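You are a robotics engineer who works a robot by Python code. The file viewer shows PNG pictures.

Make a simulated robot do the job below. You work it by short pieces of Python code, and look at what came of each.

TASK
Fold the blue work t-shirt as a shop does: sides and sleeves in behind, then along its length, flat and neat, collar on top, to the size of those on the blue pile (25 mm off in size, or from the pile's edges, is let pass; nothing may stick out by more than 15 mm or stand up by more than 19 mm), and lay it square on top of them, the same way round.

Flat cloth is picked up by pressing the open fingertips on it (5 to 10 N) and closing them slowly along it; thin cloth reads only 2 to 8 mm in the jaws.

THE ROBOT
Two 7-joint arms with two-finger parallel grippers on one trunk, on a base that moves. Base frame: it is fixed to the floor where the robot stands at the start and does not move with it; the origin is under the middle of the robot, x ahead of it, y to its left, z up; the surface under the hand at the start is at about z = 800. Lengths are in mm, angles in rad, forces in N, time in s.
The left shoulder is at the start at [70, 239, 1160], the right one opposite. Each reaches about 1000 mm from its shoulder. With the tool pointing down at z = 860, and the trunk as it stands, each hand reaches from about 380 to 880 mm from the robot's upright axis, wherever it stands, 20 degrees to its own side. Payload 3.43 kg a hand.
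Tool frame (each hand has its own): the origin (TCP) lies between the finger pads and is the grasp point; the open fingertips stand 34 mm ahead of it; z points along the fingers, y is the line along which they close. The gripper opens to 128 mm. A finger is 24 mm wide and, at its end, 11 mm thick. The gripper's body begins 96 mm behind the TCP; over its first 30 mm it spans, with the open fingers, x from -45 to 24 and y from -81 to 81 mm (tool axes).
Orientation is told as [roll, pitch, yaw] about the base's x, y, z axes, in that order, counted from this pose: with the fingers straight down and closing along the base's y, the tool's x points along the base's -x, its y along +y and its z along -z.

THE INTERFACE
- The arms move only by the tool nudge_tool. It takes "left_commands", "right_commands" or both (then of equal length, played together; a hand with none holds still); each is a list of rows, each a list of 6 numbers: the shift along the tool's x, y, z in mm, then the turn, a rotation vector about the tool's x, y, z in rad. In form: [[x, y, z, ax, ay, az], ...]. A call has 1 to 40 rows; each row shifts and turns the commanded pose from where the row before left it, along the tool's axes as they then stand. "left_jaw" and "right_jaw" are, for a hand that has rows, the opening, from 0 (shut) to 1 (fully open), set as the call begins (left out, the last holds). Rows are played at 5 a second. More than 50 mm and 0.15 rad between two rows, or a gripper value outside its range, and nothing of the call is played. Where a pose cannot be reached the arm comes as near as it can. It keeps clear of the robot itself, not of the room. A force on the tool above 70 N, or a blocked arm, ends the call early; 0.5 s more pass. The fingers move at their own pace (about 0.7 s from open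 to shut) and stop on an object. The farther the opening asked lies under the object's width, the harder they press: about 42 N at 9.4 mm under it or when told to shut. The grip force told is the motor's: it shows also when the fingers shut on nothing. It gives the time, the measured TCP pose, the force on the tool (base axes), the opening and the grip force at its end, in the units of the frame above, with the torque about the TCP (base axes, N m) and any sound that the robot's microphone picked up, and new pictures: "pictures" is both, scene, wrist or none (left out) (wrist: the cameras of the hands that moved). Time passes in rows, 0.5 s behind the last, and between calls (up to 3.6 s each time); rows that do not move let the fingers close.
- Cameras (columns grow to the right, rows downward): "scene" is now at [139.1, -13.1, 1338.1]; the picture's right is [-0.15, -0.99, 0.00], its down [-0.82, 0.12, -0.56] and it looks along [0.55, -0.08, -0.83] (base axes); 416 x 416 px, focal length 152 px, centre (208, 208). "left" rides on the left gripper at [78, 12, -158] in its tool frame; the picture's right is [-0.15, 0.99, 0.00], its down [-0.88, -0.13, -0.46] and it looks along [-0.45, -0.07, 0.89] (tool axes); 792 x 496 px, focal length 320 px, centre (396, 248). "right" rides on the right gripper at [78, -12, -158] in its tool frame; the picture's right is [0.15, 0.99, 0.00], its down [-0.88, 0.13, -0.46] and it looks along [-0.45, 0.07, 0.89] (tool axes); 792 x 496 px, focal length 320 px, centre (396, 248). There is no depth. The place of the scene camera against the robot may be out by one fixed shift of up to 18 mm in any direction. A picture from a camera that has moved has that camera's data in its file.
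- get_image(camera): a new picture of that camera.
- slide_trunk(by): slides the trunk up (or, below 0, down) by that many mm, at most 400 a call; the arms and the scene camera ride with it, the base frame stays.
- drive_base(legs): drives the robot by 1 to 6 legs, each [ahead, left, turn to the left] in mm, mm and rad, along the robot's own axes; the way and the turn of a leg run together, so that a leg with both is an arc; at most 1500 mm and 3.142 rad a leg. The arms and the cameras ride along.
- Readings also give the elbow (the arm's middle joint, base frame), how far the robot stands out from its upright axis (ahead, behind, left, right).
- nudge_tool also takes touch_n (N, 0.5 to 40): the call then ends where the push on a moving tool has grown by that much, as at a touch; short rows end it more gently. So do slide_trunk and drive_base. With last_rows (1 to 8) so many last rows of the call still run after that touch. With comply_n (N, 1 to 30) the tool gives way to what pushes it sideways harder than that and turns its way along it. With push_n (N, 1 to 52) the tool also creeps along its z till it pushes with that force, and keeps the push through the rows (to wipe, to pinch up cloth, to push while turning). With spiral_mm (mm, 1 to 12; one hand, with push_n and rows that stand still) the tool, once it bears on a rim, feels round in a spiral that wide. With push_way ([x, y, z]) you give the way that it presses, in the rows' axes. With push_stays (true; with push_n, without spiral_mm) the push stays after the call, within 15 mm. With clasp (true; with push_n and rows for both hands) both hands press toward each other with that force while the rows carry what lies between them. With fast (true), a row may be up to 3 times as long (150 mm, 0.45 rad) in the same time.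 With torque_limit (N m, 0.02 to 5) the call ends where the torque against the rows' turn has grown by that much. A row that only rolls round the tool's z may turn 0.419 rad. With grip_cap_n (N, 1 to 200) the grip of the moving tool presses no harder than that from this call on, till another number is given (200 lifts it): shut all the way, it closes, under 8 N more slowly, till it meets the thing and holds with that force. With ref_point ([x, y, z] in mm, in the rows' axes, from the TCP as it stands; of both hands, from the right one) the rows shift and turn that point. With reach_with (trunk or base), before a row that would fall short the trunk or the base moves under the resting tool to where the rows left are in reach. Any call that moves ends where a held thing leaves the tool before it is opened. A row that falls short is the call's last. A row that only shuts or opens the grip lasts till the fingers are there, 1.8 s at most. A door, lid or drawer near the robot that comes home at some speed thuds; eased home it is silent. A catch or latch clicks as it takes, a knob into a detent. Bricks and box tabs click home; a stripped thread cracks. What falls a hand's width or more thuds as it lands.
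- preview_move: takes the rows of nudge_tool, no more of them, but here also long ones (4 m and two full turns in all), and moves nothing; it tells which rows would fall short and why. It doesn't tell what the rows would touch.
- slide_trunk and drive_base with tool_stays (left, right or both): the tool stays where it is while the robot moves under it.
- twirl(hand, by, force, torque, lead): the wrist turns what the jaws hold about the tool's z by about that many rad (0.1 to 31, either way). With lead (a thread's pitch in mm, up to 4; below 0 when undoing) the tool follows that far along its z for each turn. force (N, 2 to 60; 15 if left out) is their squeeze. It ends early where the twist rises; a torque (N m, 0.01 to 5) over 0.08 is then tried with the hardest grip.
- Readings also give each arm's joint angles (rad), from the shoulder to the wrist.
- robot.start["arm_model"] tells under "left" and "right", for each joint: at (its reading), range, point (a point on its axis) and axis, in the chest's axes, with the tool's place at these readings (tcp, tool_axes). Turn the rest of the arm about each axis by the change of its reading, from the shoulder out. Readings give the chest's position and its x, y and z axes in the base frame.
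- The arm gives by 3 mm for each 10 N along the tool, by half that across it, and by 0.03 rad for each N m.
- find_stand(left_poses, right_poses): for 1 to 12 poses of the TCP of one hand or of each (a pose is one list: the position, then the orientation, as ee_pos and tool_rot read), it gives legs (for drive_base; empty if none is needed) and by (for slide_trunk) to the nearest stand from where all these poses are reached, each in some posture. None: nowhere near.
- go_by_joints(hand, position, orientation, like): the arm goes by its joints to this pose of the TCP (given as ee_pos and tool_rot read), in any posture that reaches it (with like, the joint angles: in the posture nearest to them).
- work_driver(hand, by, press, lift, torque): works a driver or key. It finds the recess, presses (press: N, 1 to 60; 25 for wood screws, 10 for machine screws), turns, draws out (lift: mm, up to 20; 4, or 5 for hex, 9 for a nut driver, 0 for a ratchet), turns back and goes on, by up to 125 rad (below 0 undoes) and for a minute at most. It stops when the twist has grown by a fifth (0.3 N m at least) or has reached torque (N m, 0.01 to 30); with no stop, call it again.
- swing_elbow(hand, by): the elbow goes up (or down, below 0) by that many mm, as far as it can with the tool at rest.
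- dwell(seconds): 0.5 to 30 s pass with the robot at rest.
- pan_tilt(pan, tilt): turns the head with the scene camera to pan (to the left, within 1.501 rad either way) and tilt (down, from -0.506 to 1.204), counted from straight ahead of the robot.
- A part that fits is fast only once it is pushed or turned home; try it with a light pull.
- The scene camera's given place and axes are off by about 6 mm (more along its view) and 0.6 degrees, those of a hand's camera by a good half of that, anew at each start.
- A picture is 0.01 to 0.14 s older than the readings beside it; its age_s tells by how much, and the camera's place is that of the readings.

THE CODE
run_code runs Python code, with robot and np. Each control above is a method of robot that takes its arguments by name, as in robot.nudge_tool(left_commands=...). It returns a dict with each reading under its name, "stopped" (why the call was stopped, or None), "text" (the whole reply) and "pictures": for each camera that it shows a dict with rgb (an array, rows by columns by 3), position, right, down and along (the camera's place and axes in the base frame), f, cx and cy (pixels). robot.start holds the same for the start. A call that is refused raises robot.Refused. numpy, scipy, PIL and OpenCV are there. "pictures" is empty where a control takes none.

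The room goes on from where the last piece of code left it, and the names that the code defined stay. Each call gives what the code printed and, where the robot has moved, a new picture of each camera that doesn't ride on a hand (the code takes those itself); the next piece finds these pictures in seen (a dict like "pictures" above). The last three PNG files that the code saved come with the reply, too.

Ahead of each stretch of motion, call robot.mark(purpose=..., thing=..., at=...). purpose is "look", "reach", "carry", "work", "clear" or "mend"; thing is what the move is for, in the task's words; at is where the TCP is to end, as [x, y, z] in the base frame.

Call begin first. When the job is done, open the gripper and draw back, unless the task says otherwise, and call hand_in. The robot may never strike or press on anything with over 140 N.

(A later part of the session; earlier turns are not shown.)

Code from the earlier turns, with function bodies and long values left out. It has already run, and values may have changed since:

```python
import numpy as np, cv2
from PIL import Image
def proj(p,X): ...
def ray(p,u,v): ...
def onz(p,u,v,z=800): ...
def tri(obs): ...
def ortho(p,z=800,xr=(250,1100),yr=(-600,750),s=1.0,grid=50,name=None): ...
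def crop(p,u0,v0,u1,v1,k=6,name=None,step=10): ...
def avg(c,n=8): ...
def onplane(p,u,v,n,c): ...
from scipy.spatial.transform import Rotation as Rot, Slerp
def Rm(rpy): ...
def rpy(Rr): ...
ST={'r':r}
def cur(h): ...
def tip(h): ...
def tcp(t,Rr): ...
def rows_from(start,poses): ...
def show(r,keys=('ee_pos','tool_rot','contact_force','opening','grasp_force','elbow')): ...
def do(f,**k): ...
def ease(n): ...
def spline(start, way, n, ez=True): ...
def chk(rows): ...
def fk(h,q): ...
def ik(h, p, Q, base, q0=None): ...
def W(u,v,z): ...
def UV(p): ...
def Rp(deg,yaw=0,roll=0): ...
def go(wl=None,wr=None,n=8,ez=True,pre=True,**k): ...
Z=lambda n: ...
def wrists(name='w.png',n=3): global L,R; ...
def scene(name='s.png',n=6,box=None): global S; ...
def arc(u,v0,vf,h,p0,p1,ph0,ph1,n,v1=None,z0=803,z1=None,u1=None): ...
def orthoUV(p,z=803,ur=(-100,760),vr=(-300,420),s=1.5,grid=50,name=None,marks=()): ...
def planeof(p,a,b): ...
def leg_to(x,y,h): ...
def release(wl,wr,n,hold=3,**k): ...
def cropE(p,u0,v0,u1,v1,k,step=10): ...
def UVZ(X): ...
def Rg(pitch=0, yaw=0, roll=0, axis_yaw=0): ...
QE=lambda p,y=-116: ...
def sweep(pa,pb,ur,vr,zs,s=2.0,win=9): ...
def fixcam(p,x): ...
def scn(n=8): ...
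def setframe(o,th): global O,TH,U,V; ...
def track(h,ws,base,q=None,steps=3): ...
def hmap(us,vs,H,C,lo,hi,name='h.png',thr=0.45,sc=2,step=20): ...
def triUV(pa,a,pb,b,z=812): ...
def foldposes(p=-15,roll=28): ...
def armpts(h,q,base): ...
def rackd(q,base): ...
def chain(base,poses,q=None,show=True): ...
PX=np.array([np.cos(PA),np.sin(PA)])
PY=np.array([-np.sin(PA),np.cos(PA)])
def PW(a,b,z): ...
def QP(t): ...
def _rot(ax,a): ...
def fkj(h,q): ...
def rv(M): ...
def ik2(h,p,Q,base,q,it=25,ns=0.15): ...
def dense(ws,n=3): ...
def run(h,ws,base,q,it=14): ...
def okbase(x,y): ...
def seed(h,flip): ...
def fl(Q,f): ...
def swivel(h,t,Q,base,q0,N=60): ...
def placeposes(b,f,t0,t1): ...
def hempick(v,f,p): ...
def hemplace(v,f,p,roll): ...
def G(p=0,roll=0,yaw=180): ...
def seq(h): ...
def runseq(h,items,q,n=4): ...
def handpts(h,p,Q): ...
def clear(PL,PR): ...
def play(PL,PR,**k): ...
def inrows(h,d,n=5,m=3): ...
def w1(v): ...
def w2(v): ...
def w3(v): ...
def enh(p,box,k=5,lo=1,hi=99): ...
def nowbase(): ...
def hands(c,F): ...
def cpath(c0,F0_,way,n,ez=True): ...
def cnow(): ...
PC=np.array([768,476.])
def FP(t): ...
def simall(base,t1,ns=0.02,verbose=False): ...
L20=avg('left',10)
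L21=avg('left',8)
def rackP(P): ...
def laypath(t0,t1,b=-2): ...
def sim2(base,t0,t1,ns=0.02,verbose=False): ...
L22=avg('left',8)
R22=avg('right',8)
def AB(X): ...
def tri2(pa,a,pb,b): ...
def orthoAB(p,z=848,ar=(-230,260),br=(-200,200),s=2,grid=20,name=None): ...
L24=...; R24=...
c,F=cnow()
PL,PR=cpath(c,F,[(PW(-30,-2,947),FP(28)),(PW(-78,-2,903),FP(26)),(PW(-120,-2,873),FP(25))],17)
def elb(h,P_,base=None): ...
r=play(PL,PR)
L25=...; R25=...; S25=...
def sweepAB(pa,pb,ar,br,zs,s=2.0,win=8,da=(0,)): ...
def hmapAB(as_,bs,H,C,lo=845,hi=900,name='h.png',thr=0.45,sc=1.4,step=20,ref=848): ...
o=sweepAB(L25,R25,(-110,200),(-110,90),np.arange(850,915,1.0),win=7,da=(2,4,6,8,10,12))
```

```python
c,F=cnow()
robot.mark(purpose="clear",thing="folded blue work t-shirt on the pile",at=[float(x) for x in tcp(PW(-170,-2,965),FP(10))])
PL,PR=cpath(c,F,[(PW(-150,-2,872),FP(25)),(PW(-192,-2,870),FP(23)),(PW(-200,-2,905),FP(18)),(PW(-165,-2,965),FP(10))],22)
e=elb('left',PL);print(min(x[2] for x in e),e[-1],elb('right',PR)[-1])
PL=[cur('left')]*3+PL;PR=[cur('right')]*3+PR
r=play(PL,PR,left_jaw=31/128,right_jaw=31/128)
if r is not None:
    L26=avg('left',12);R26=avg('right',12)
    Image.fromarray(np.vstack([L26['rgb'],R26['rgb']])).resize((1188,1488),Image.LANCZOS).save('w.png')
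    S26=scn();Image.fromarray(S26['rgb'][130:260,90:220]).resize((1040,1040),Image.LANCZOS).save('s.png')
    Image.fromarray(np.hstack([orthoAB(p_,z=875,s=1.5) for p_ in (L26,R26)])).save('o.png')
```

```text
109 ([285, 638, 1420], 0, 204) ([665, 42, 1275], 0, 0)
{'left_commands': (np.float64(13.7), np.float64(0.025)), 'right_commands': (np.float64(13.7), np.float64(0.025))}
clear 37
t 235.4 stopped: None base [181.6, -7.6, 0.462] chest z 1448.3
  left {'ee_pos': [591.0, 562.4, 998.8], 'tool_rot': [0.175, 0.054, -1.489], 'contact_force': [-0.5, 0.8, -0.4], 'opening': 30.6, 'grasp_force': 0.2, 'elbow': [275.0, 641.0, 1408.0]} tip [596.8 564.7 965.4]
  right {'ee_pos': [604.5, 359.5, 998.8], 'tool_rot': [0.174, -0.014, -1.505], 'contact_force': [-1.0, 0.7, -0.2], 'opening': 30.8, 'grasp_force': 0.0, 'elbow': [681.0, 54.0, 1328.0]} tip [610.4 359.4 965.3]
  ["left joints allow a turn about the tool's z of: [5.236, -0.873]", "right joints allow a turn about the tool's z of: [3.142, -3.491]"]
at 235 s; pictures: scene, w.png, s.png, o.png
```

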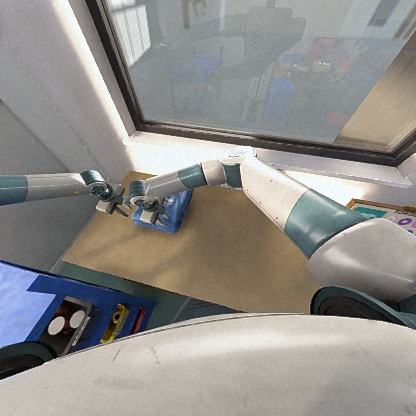

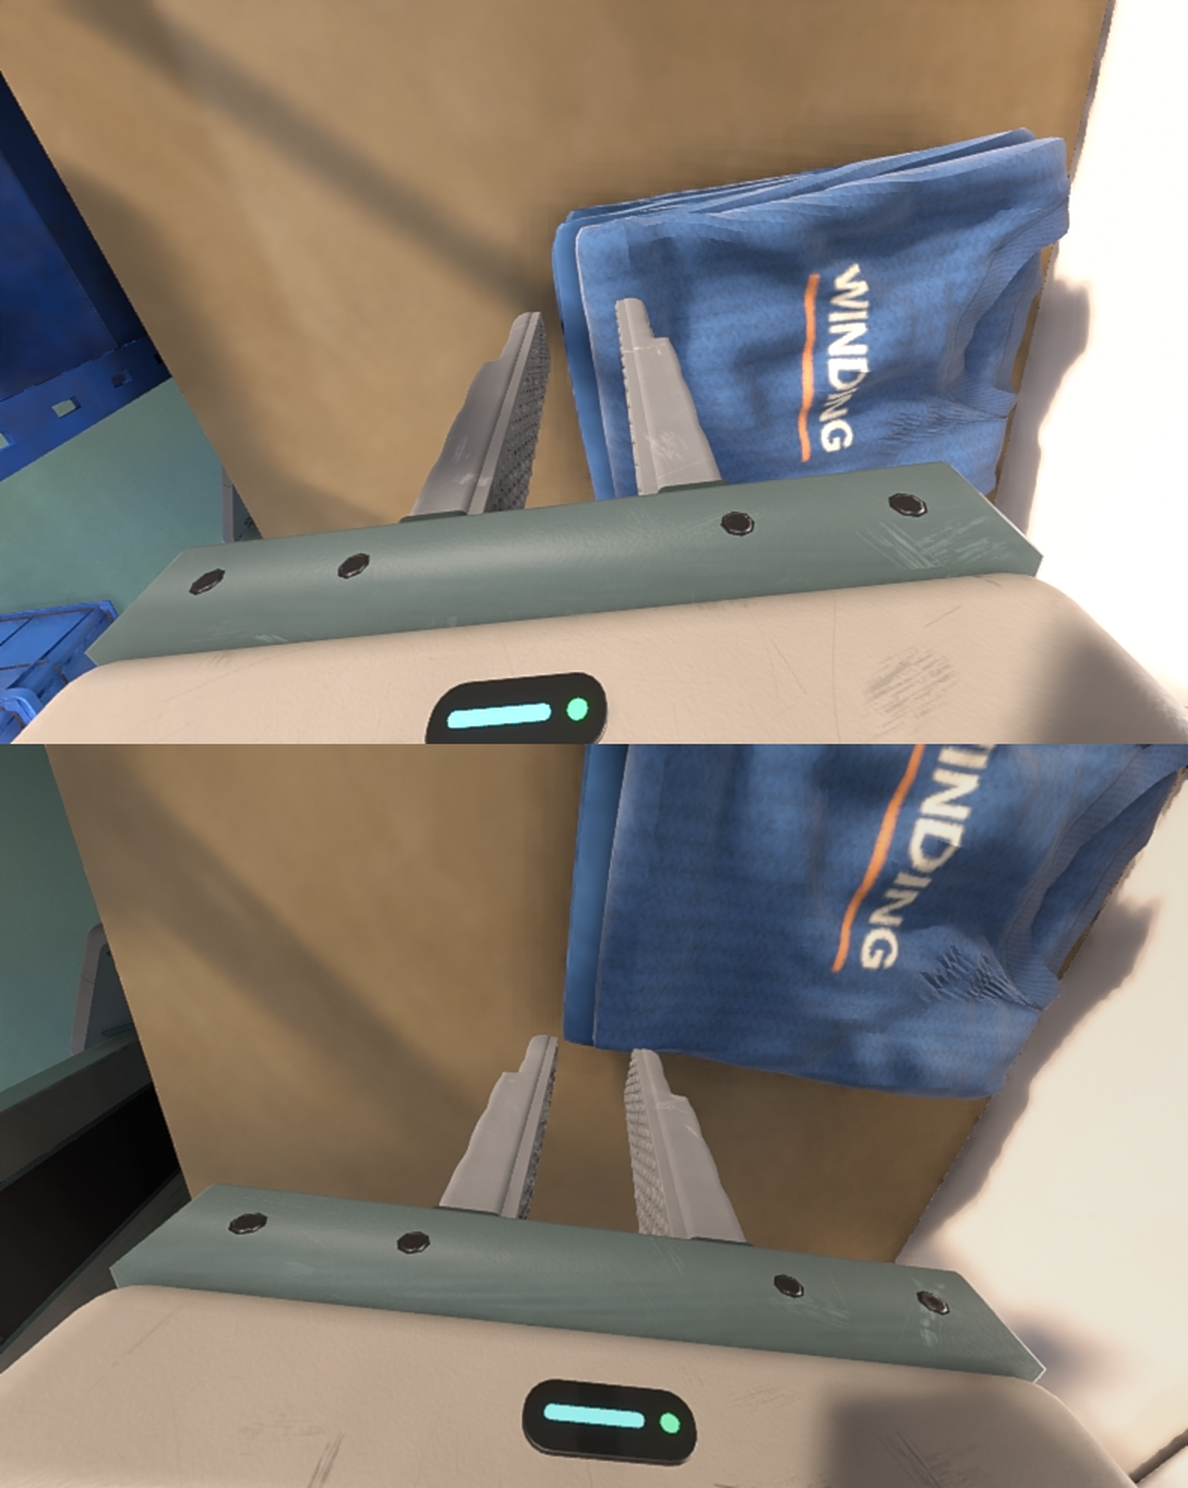

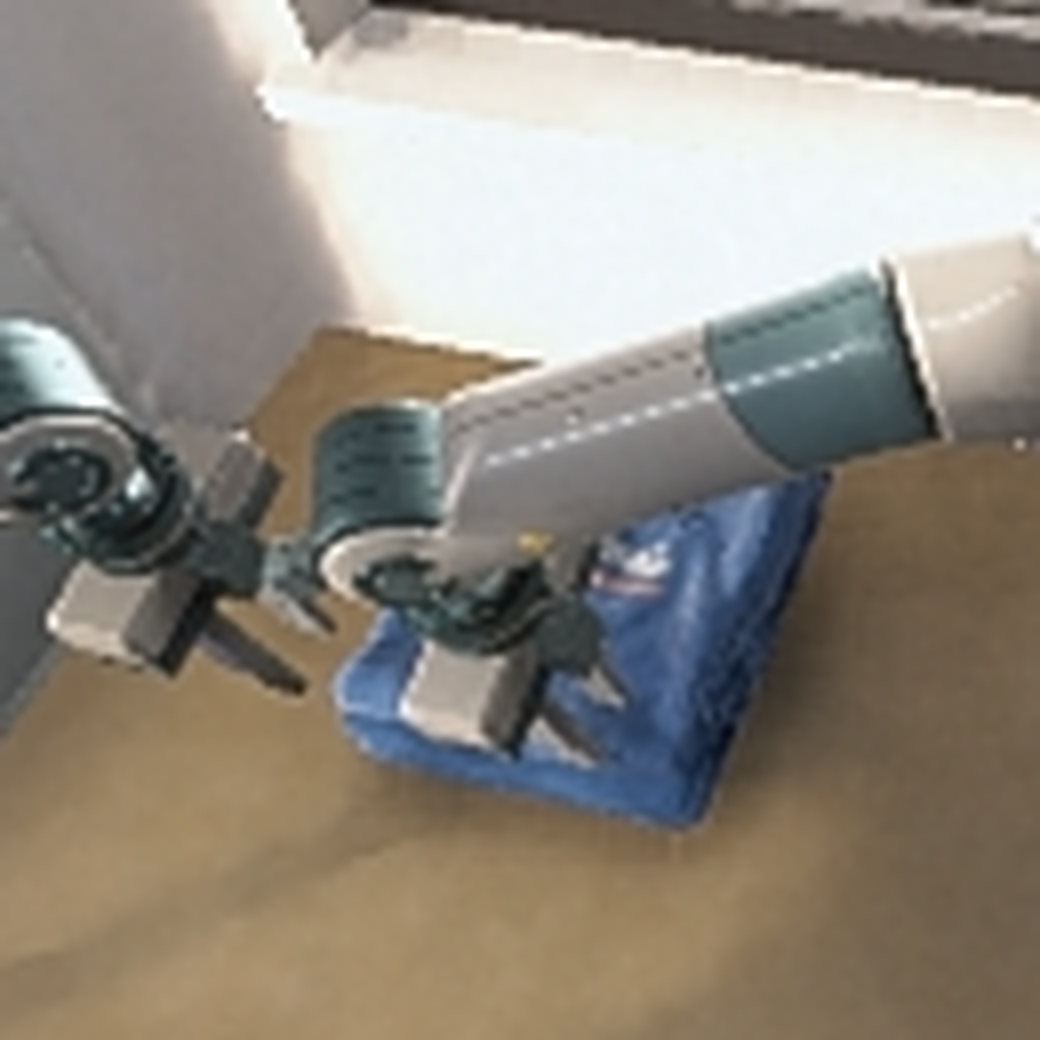

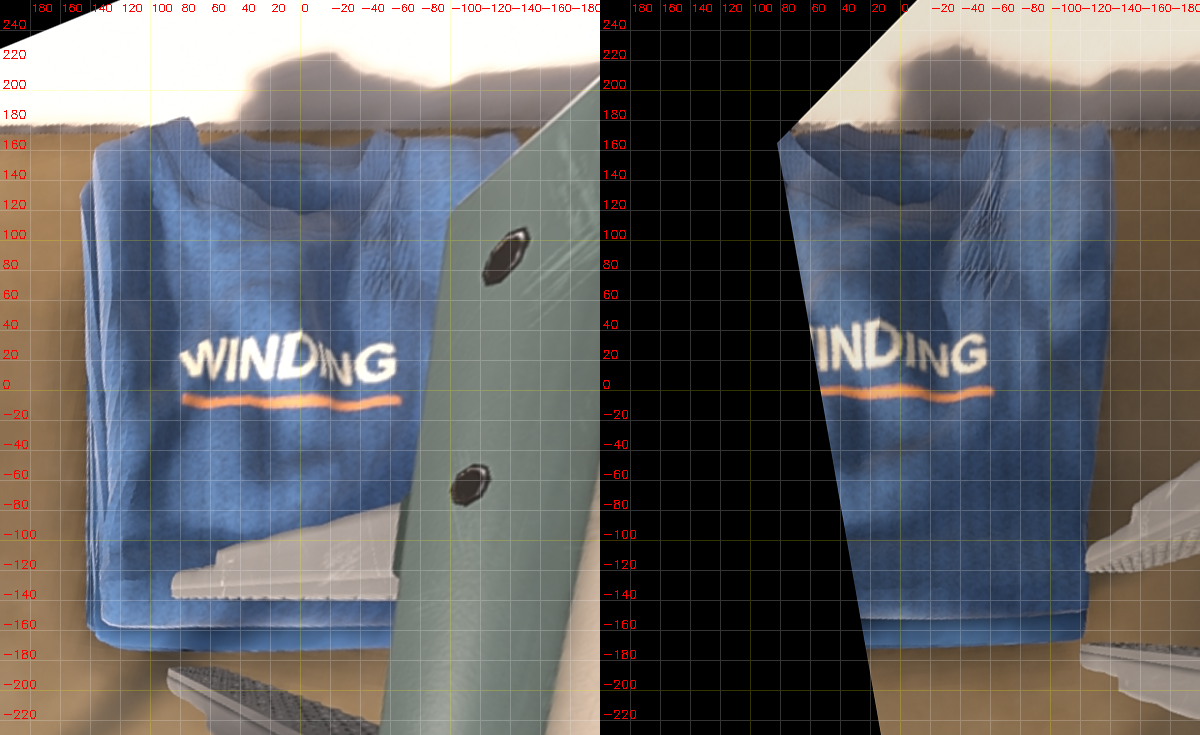

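```python
print(AB(L26['position']),AB(R26['position']))
o=sweepAB(L26,R26,(-180,200),(-140,90),np.arange(850,915,1.0),win=8,da=(5,6,7,8))
hmapAB(*o,lo=855,hi=905,thr=0.3,sc=1.6,ref=852);
Image.fromarray(enh(L26,(350,70,730,340),k=3)).save('a.png')
Image.fromarray(enh(R26,(360,0,792,250),k=3)).save('b.png')
```

```text
[-187.7  167.2 1160.9] [-209.3  -24.1 1151. ]
5 56511; 6 60705; 7 45910; 8 31844;
at 235 s; pictures: h.png, a.png, b.png
```

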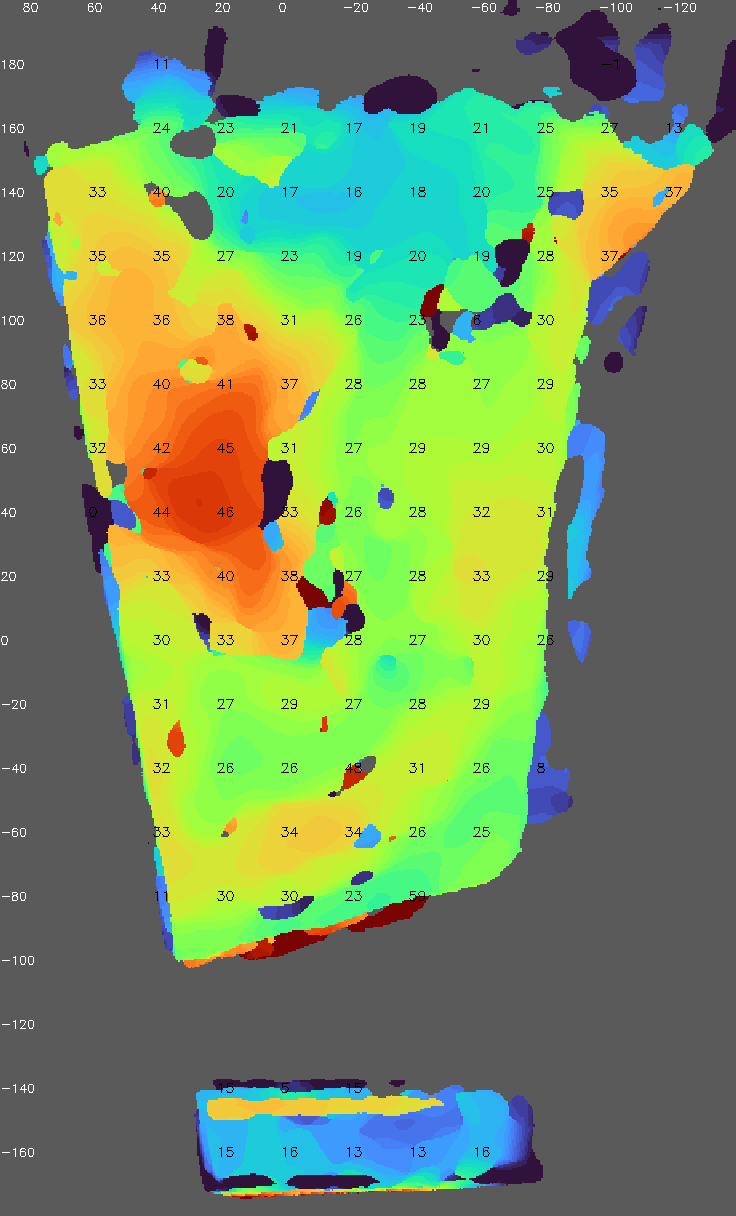

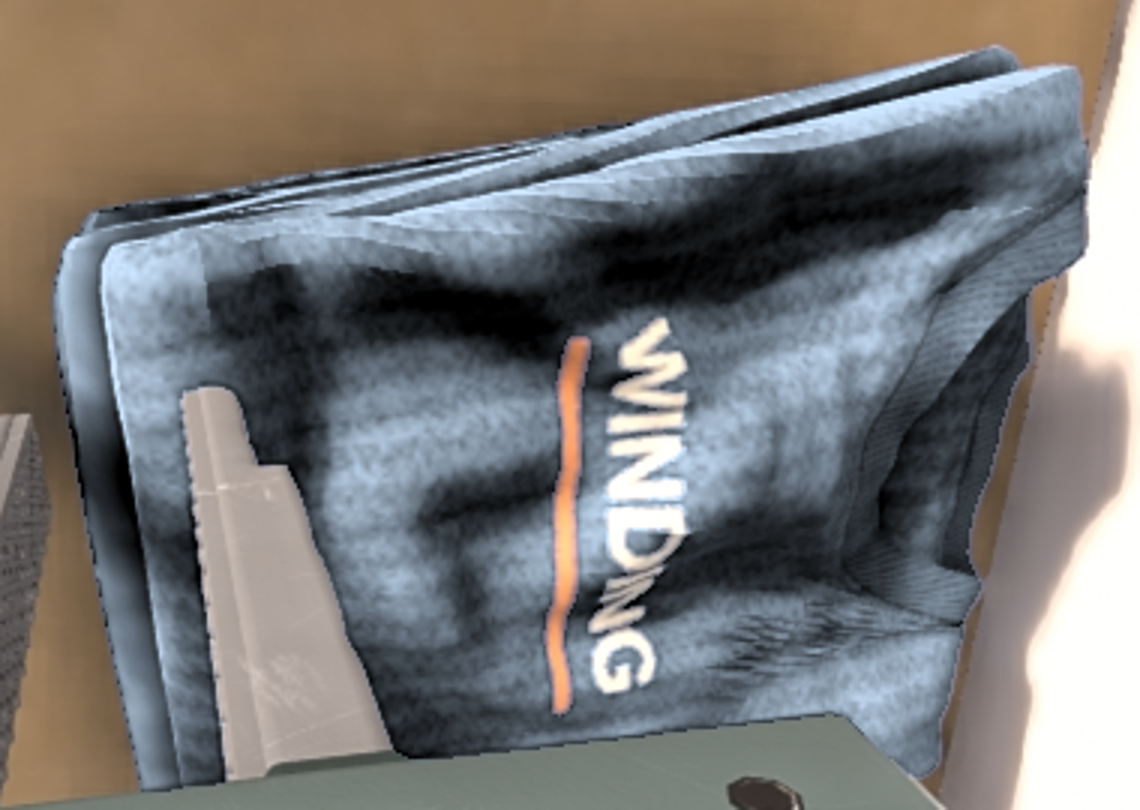

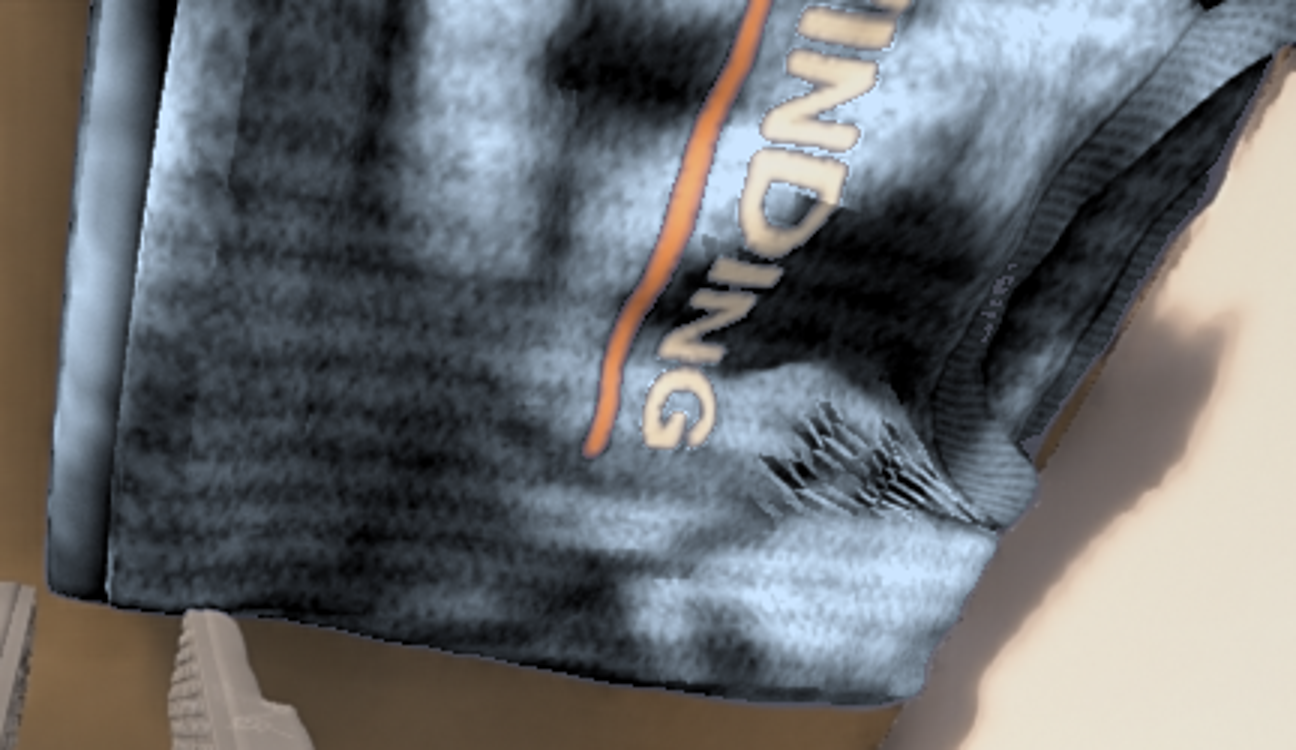

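```python
o=sweepAB(L24,R24,(-60,40),(-80,60),np.arange(835,875,1.0),win=10,da=(4,6,8));print('pile logo by L/R',np.percentile(o[2][o[3]>0.5],[25,50,75]))
o=sweepAB(L22,R22,(-20,130),(-100,20),np.arange(830,875,1.0),win=10,da=(4,6,8));print('pile logo by L/R',np.percentile(o[2][o[3]>0.5],[25,50,75]))
robot.mark(purpose="reach",thing="hump on the folded blue work t-shirt",at=[float(x) for x in tcp(PW(45,25,900),FP(5))])
c,F=cnow()
PL,PR=cpath(c,F,[(PW(-10,-2,965),FP(10))],9)
r=play(PL,PR)
L27=avg('left',12);R27=avg('right',12)
Image.fromarray(np.vstack([L27['rgb'],R27['rgb']])).resize((1188,1488),Image.LANCZOS).save('w.png')
zs=np.arange(845,915,1.0)
oL=sweepAB(L26,L27,(-185,200),(-160,165),zs,win=8);oR=sweepAB(R26,R27,(-185,200),(-160,165),zs,win=8)
hmapAB(*oL,lo=855,hi=905,thr=0.35,sc=1.5,ref=852,name='h1.png');hmapAB(*oR,lo=855,hi=905,thr=0.35,sc=1.5,ref=852,name='h2.png');
```

```text
4 3020; 6 4491; 8 4054; pile logo by L/R [852. 854. 856.]
4 17515; 6 29000; 8 38028; pile logo by L/R [857. 858. 860.]
{'left_commands': (np.float64(22.3), np.float64(0.002)), 'right_commands': (np.float64(22.3), np.float64(0.002))}
clear 39
t 238.0 stopped: None base [181.6, -7.5, 0.462] chest z 1447.2
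  left {'ee_pos': [745.0, 573.8, 997.9], 'tool_rot': [0.173, 0.051, -1.489], 'contact_force': [-0.8, 0.4, -0.4], 'opening': 30.6, 'grasp_force': 0.1, 'elbow': [396.0, 572.0, 1380.0]} tip [750.7 576.  964.5]
  right {'ee_pos': [759.2, 371.9, 998.5], 'tool_rot': [0.173, -0.018, -1.504], 'contact_force': [-0.7, 0.7, -0.3], 'opening': 30.8, 'grasp_force': 0.0, 'elbow': [690.0, 47.0, 1335.0]} tip [765.1 371.7 965. ]
  ["left joints allow a turn about the tool's z of: [4.712, -1.047]", "right joints allow a turn about the tool's z of: [3.142, -2.967]"]
at 238 s; pictures: scene, w.png, h1.png, h2.png
```

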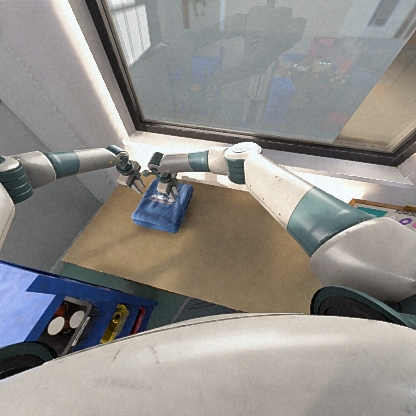

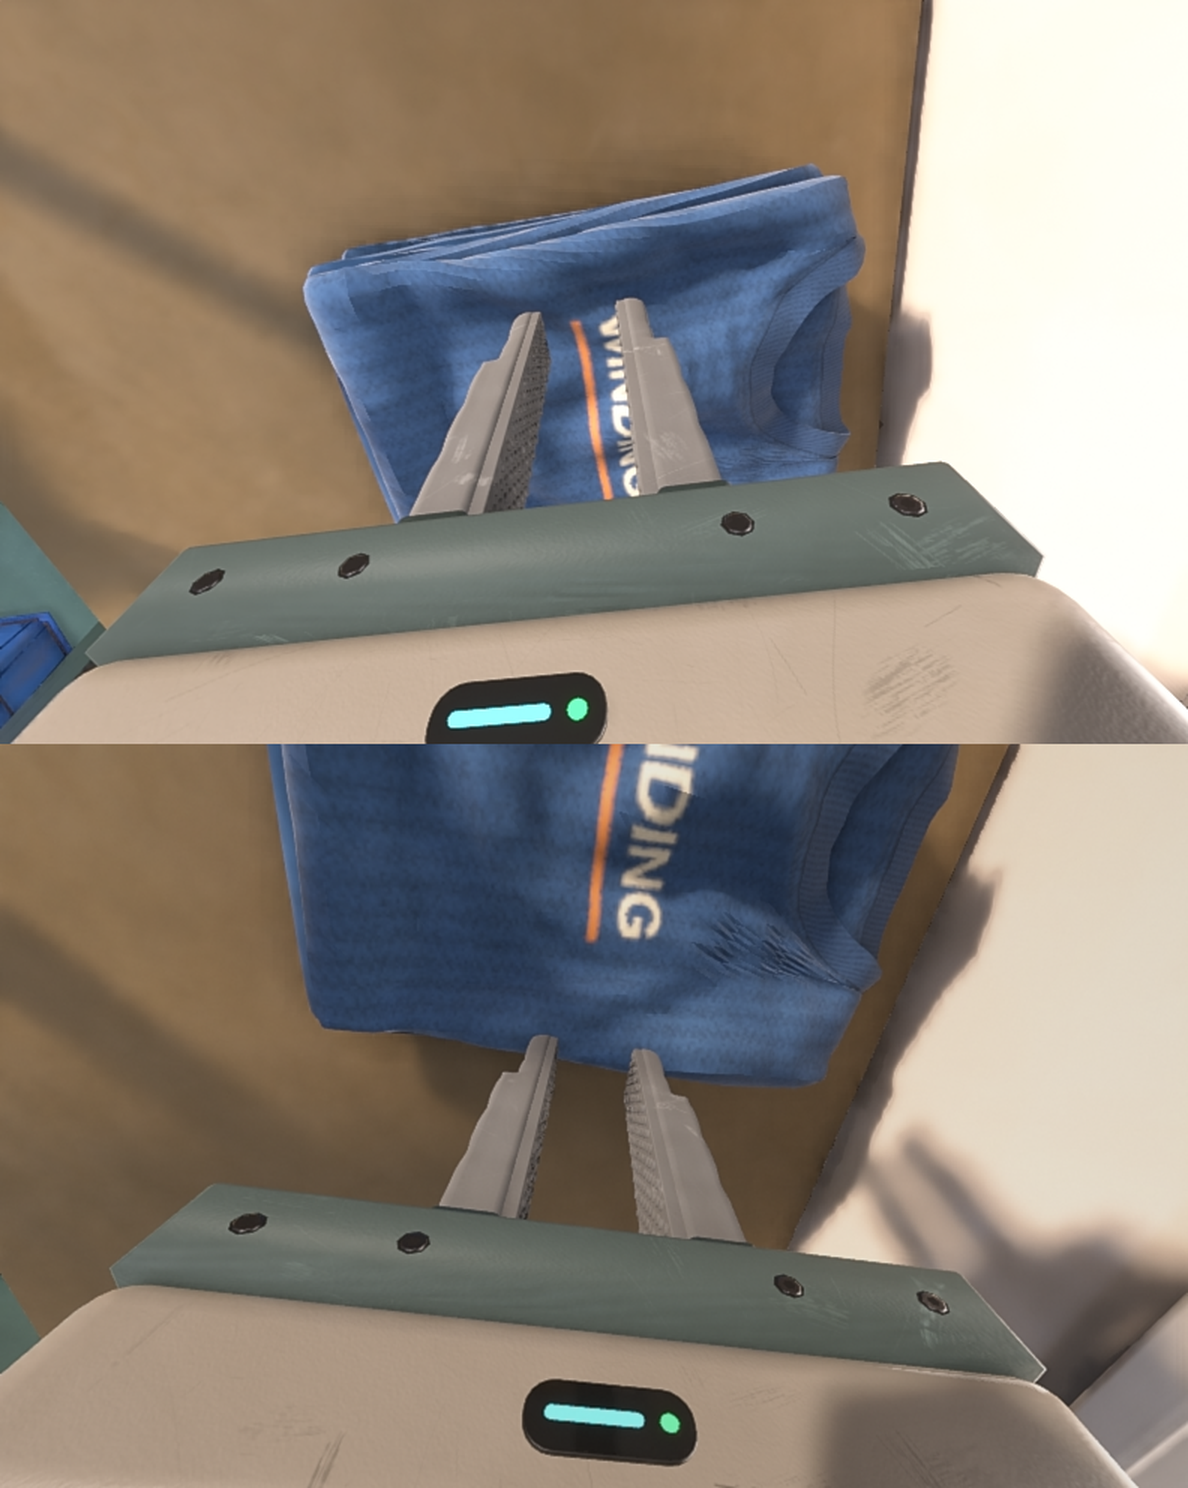

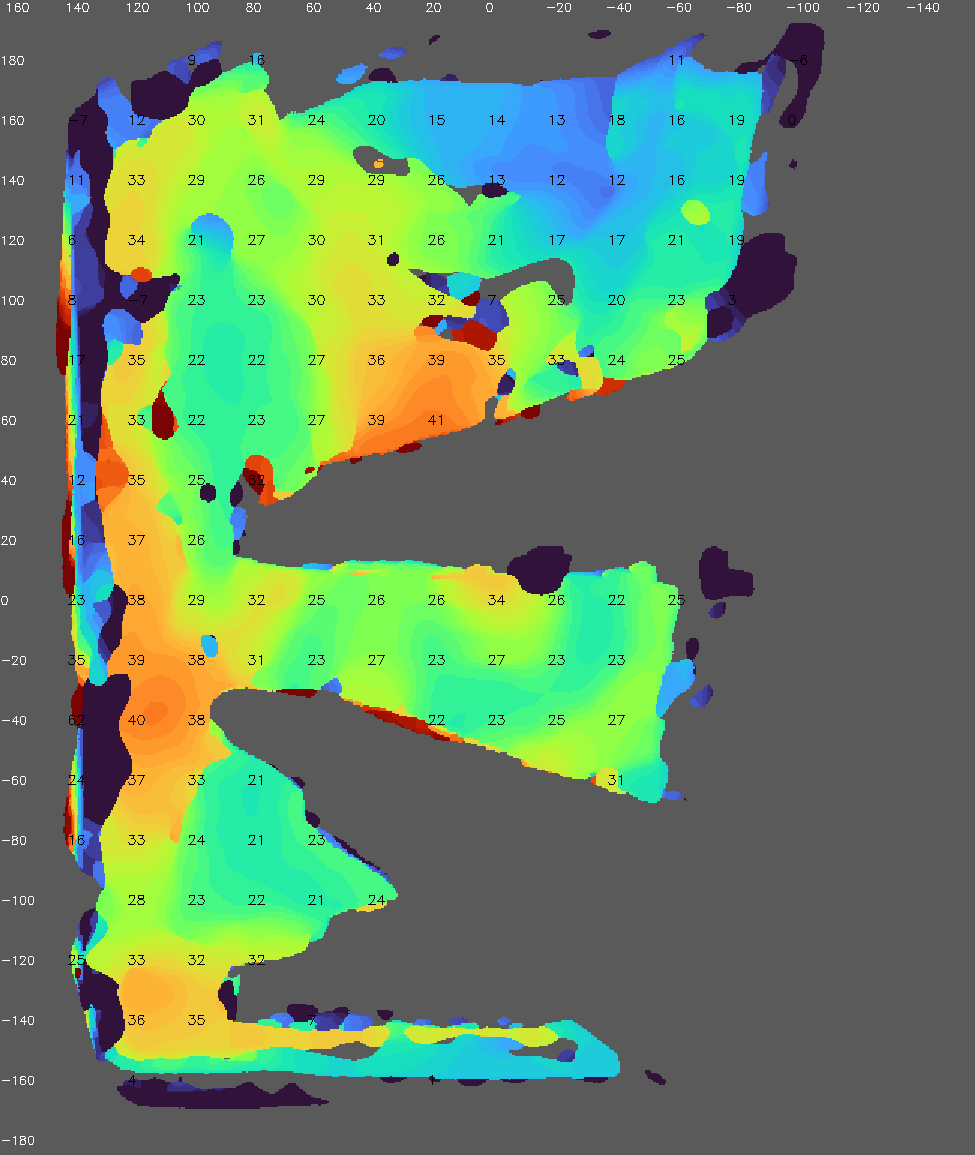

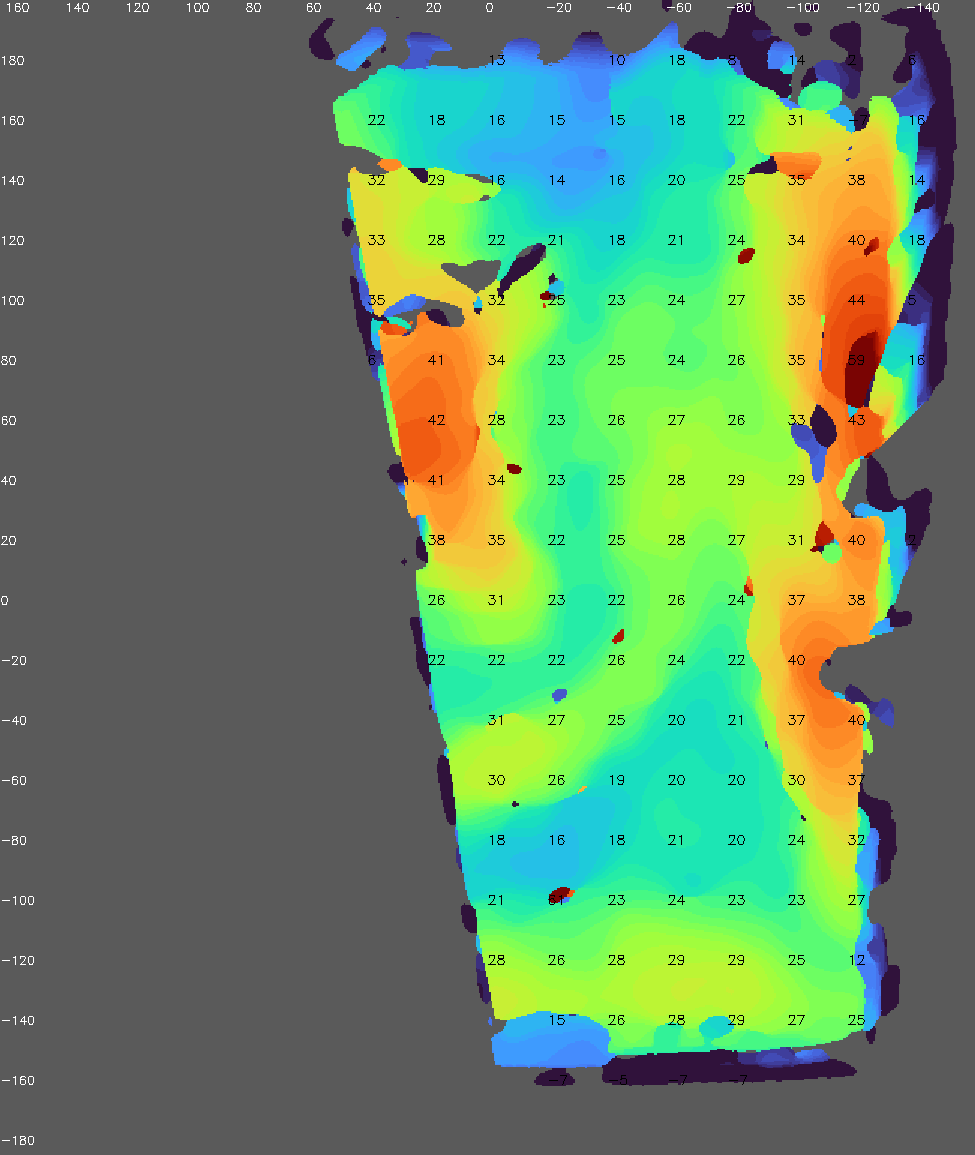

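```python
def PT(t=0,lean=0):
    # fingers tilted t degrees away from the robot and lean degrees to the left
    return Rot.from_rotvec(np.r_[PX,0]*np.radians(lean)).as_matrix()@FP(t)
print(PT(0,10)[:,2])
for cz in (1447,1380,1320):
    base=nowbase()[:3]+(cz,)
    for h,spots in (('left',[(-20,114),(50,22),(110,118)]),('right',[(85,-117),(-25,-112),(50,22)])):
        for a,b in spots:
            P_=spline(cur(h),[(PW(a,b,862),PT(2))],6)
            q=np.array(ST['r'][h+'_joint angles'])
            for p,Q in P_: q,e,P=ik2(h,p,Q,base,q,it=12,ns=0)
            print(cz,h,(a,b),round(e),np.round(q,2),np.round(P[3]),int(rackP(P)) if h=='left' else '')
```

```text
[-0.01211308  0.17322518 -0.98480775]
1447 left (-20, 114) 0 [ 1.19  0.26 -1.85  0.47 -1.39  1.05  1.39] [ 448.  483. 1285.] 175
1447 left (50, 22) 137 [ 1.12 -0.14 -1.8   0.08 -1.31  1.15  1.16] [ 513.  322. 1261.] 256
1447 left (110, 118) 546 [ 1.11 -0.35 -2.37  0.08 -0.51  1.35  0.58] [ 518.  239. 1252.] 291
1447 right (85, -117) 59 [ 1.14 -0.31 -1.88  0.08 -1.41  1.16 -0.77] [ 598.  112. 1274.] 
1447 right (-25, -112) 0 [ 1.13 -0.17 -1.72  0.63 -1.82  1.17 -0.29] [ 638.   69. 1265.] 
1447 right (50, 22) 100 [ 1.15 -0.35 -1.75  0.27 -1.72  1.   -0.47] [ 587.  126. 1284.] 
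1380 left (-20, 114) 0 [ 1.33  0.39 -1.89  0.77 -1.43  1.09  1.57] [ 428.  532. 1273.] 134
1380 left (50, 22) 0 [ 1.28  0.08 -1.85  0.39 -1.4   1.16  1.49] [ 500.  423. 1251.] 192
1380 left (110, 118) 169 [ 1.57  0.3  -2.38  0.93 -0.74  0.9   1.5 ] [ 461.  516. 1356.] 190
1380 right (85, -117) 40 [ 1.25 -0.09 -1.73  0.6  -1.68  1.2  -0.45] [ 676.   50. 1242.] 
1380 right (-25, -112) 0 [ 1.24 -0.08 -1.73  0.87 -1.78  1.26 -0.16] [ 676.   48. 1238.] 
1380 right (50, 22) 85 [ 1.25 -0.35 -1.84  0.28 -1.57  1.09 -0.45] [ 600.  132. 1250.] 
1320 left (-20, 114) 0 [ 1.43  0.45 -1.9   0.92 -1.43  1.15  1.64] [ 417.  555. 1254.] 103
1320 left (50, 22) 0 [ 1.39  0.19 -1.87  0.65 -1.41  1.2   1.64] [ 487.  469. 1238.] 155
1320 left (110, 118) 186 [ 1.69  0.38 -2.35  1.13 -0.8   0.89  1.61] [ 438.  541. 1347.] 155
1320 right (85, -117) 7 [ 1.3  -0.33 -1.62  0.08 -1.65  1.3  -0.75] [ 615.  129. 1216.] 
1320 right (-25, -112) 0 [ 1.32 -0.04 -1.7   1.   -1.75  1.33 -0.1 ] [ 696.   37. 1214.] 
1320 right (50, 22) 74 [ 1.33 -0.35 -1.84  0.3  -1.51  1.18 -0.45] [ 608.  136. 1220.]
at 238 s; pictures: none, as the robot has not moved
```

```python
robot.mark(purpose="work",thing="folded blue work t-shirt (pat flat)",at=[float(x) for x in tcp(PW(85,-116,868),PT(3,18))])
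QA,QB=PT(2,8),PT(3,18)
PL=spline(cur('left'),[(PW(-20,113,915),QA),(PW(-20,114,872),QA)],13);PR=spline(cur('right'),[(PW(83,-117,915),QB),(PW(85,-117,872),QB)],13)
print(elb('left',PL)[-1],elb('right',PR)[-1])
r=play(PL,PR,left_jaw=50/128,right_jaw=50/128)
if r is not None:
    r=do(robot.nudge_tool,left_commands=Z(7),right_commands=Z(7),push_n=6)
    print(AB(tip('left')),AB(tip('right')))
    wrists('w.png',3)
```

```text
([443, 500, 1306], 0, 180) ([662, 35, 1262], 0, 0)
{'left_commands': (np.float64(9.3), np.float64(0.029)), 'right_commands': (np.float64(16.6), np.float64(0.05))}
clear 42
t 241.2 stopped: None base [181.6, -7.6, 0.462] chest z 1447.3
  left {'ee_pos': [739.7, 583.6, 905.9], 'tool_rot': [0.038, 0.136, -1.499], 'contact_force': [-0.4, 0.1, 0.9], 'opening': 49.6, 'grasp_force': 0.0, 'elbow': [438.0, 511.0, 1312.9]} tip [740.7 588.3 872.2]
  right {'ee_pos': [861.6, 354.6, 903.3], 'tool_rot': [0.051, 0.311, -1.503], 'contact_force': [-0.1, 0.9, 2.0], 'opening': 49.8, 'grasp_force': 0.0, 'elbow': [675.0, 20.0, 1262.0]} tip [862.6 365.1 871. ]
  ["left joints allow a turn about the tool's z of: [4.538, -1.222]", "right joints allow a turn about the tool's z of: [3.665, -2.269]"]
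t 243.2 stopped: None base [181.6, -7.6, 0.462] chest z 1447.3
  left {'ee_pos': [740.1, 584.7, 899.7], 'tool_rot': [0.038, 0.136, -1.499], 'contact_force': [-0.2, -0.6, 1.5], 'opening': 49.6, 'grasp_force': 0.0, 'elbow': [440.0, 506.0, 1307.0]} tip [741.1 589.4 866. ]
  right {'ee_pos': [861.9, 357.1, 898.7], 'tool_rot': [0.049, 0.311, -1.503], 'contact_force': [-0.8, -0.1, 3.0], 'opening': 49.8, 'grasp_force': 0.2, 'elbow': [667.0, 30.0, 1260.0]} tip [862.9 367.6 866.4]
  ["left joints allow a turn about the tool's z of: [4.538, -1.222]", "right joints allow a turn about the tool's z of: [3.665, -2.269]"]
[-19. 115. 866.] [  87.1 -114.8  866.4]
at 244 s; pictures: scene, w.png
```

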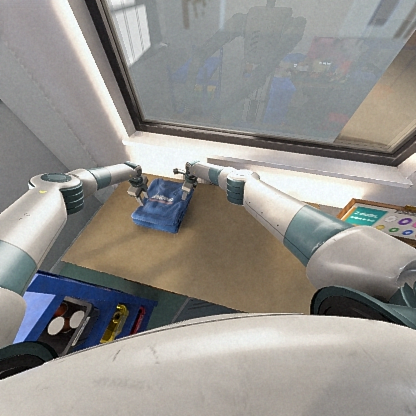

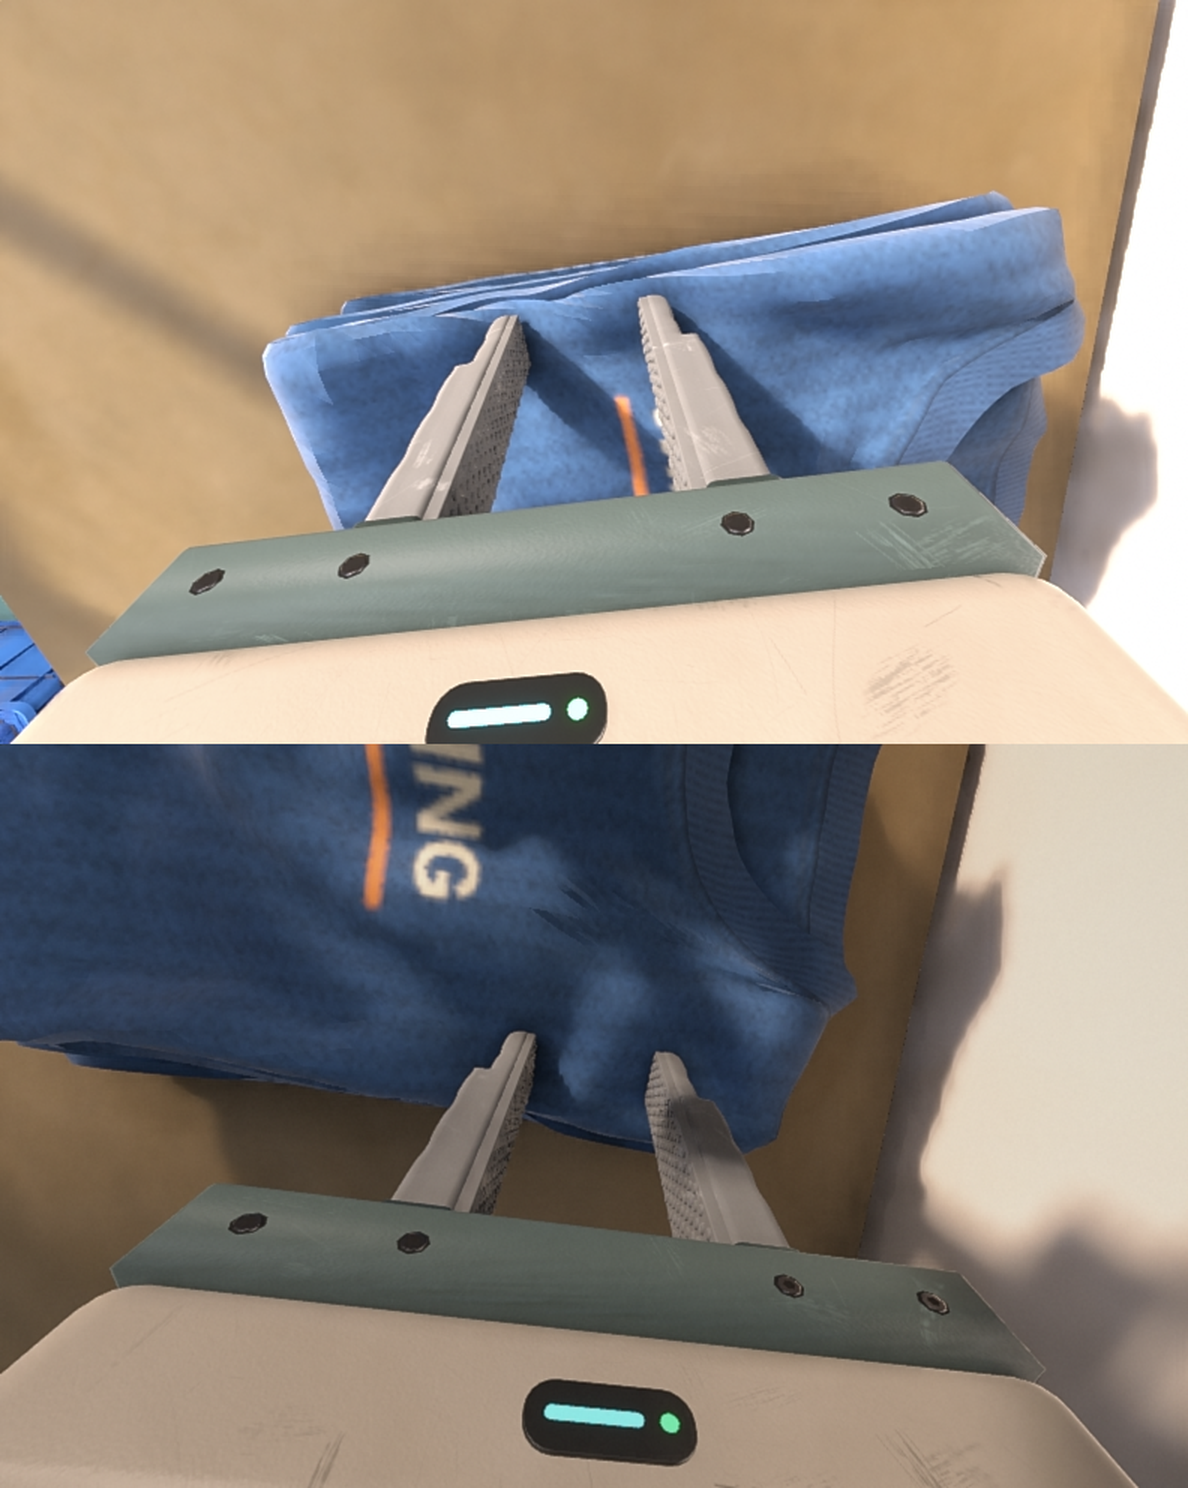

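```python
r=do(robot.nudge_tool,left_commands=Z(8),right_commands=Z(8),push_n=7)
print(AB(tip('left')),AB(tip('right')))
PL=spline(cur('left'),[(PW(-20,112,900),QA),(PW(-40,105,950),PT(5,8))],8);PR=spline(cur('right'),[(PW(86,-118,900),QB),(PW(70,-118,950),PT(4,15))],8)
r=play(PL,PR)
L28=avg('left',12);R28=avg('right',12)
Image.fromarray(np.vstack([L28['rgb'],R28['rgb']])).resize((1188,1488),Image.LANCZOS).save('w.png')
```

```text
t 245.7 stopped: None base [181.6, -7.6, 0.462] chest z 1447.3
  left {'ee_pos': [740.6, 585.1, 893.2], 'tool_rot': [0.038, 0.136, -1.499], 'contact_force': [-0.1, -1.0, 3.9], 'opening': 49.6, 'grasp_force': 0.1, 'elbow': [442.0, 500.0, 1300.0]} tip [741.6 589.8 859.5]
  right {'ee_pos': [862.8, 358.5, 894.2], 'tool_rot': [0.049, 0.311, -1.503], 'contact_force': [-0.6, 0.1, 4.2], 'opening': 49.8, 'grasp_force': 0.0, 'elbow': [657.0, 43.0, 1259.0]} tip [863.8 369.  861.9]
  ["left joints allow a turn about the tool's z of: [4.538, -1.396]", "right joints allow a turn about the tool's z of: [3.665, -2.269]"]
[-18.4 115.4 859.5] [  88.1 -113.4  861.9]
{'left_commands': (np.float64(15.1), np.float64(0.015)), 'right_commands': (np.float64(14.6), np.float64(0.015))}
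clear 108
t 248.0 stopped: None base [181.6, -7.6, 0.462] chest z 1447.2
  left {'ee_pos': [717.7, 573.8, 982.0], 'tool_rot': [0.082, 0.14, -1.501], 'contact_force': [0.3, 0.8, -0.3], 'opening': 49.6, 'grasp_force': 0.1, 'elbow': [399.0, 569.1, 1379.0]} tip [720.1 578.7 948.4]
  right {'ee_pos': [841.6, 353.3, 981.2], 'tool_rot': [0.073, 0.267, -1.499], 'contact_force': [-0.5, 1.3, 0.6], 'opening': 49.8, 'grasp_force': 0.2, 'elbow': [719.0, -21.0, 1308.0]} tip [843.4 362.4 948.5]
  ["left joints allow a turn about the tool's z of: [4.887, -1.047]", "right joints allow a turn about the tool's z of: [3.316, -2.618]"]
at 248 s; pictures: scene, w.png
```

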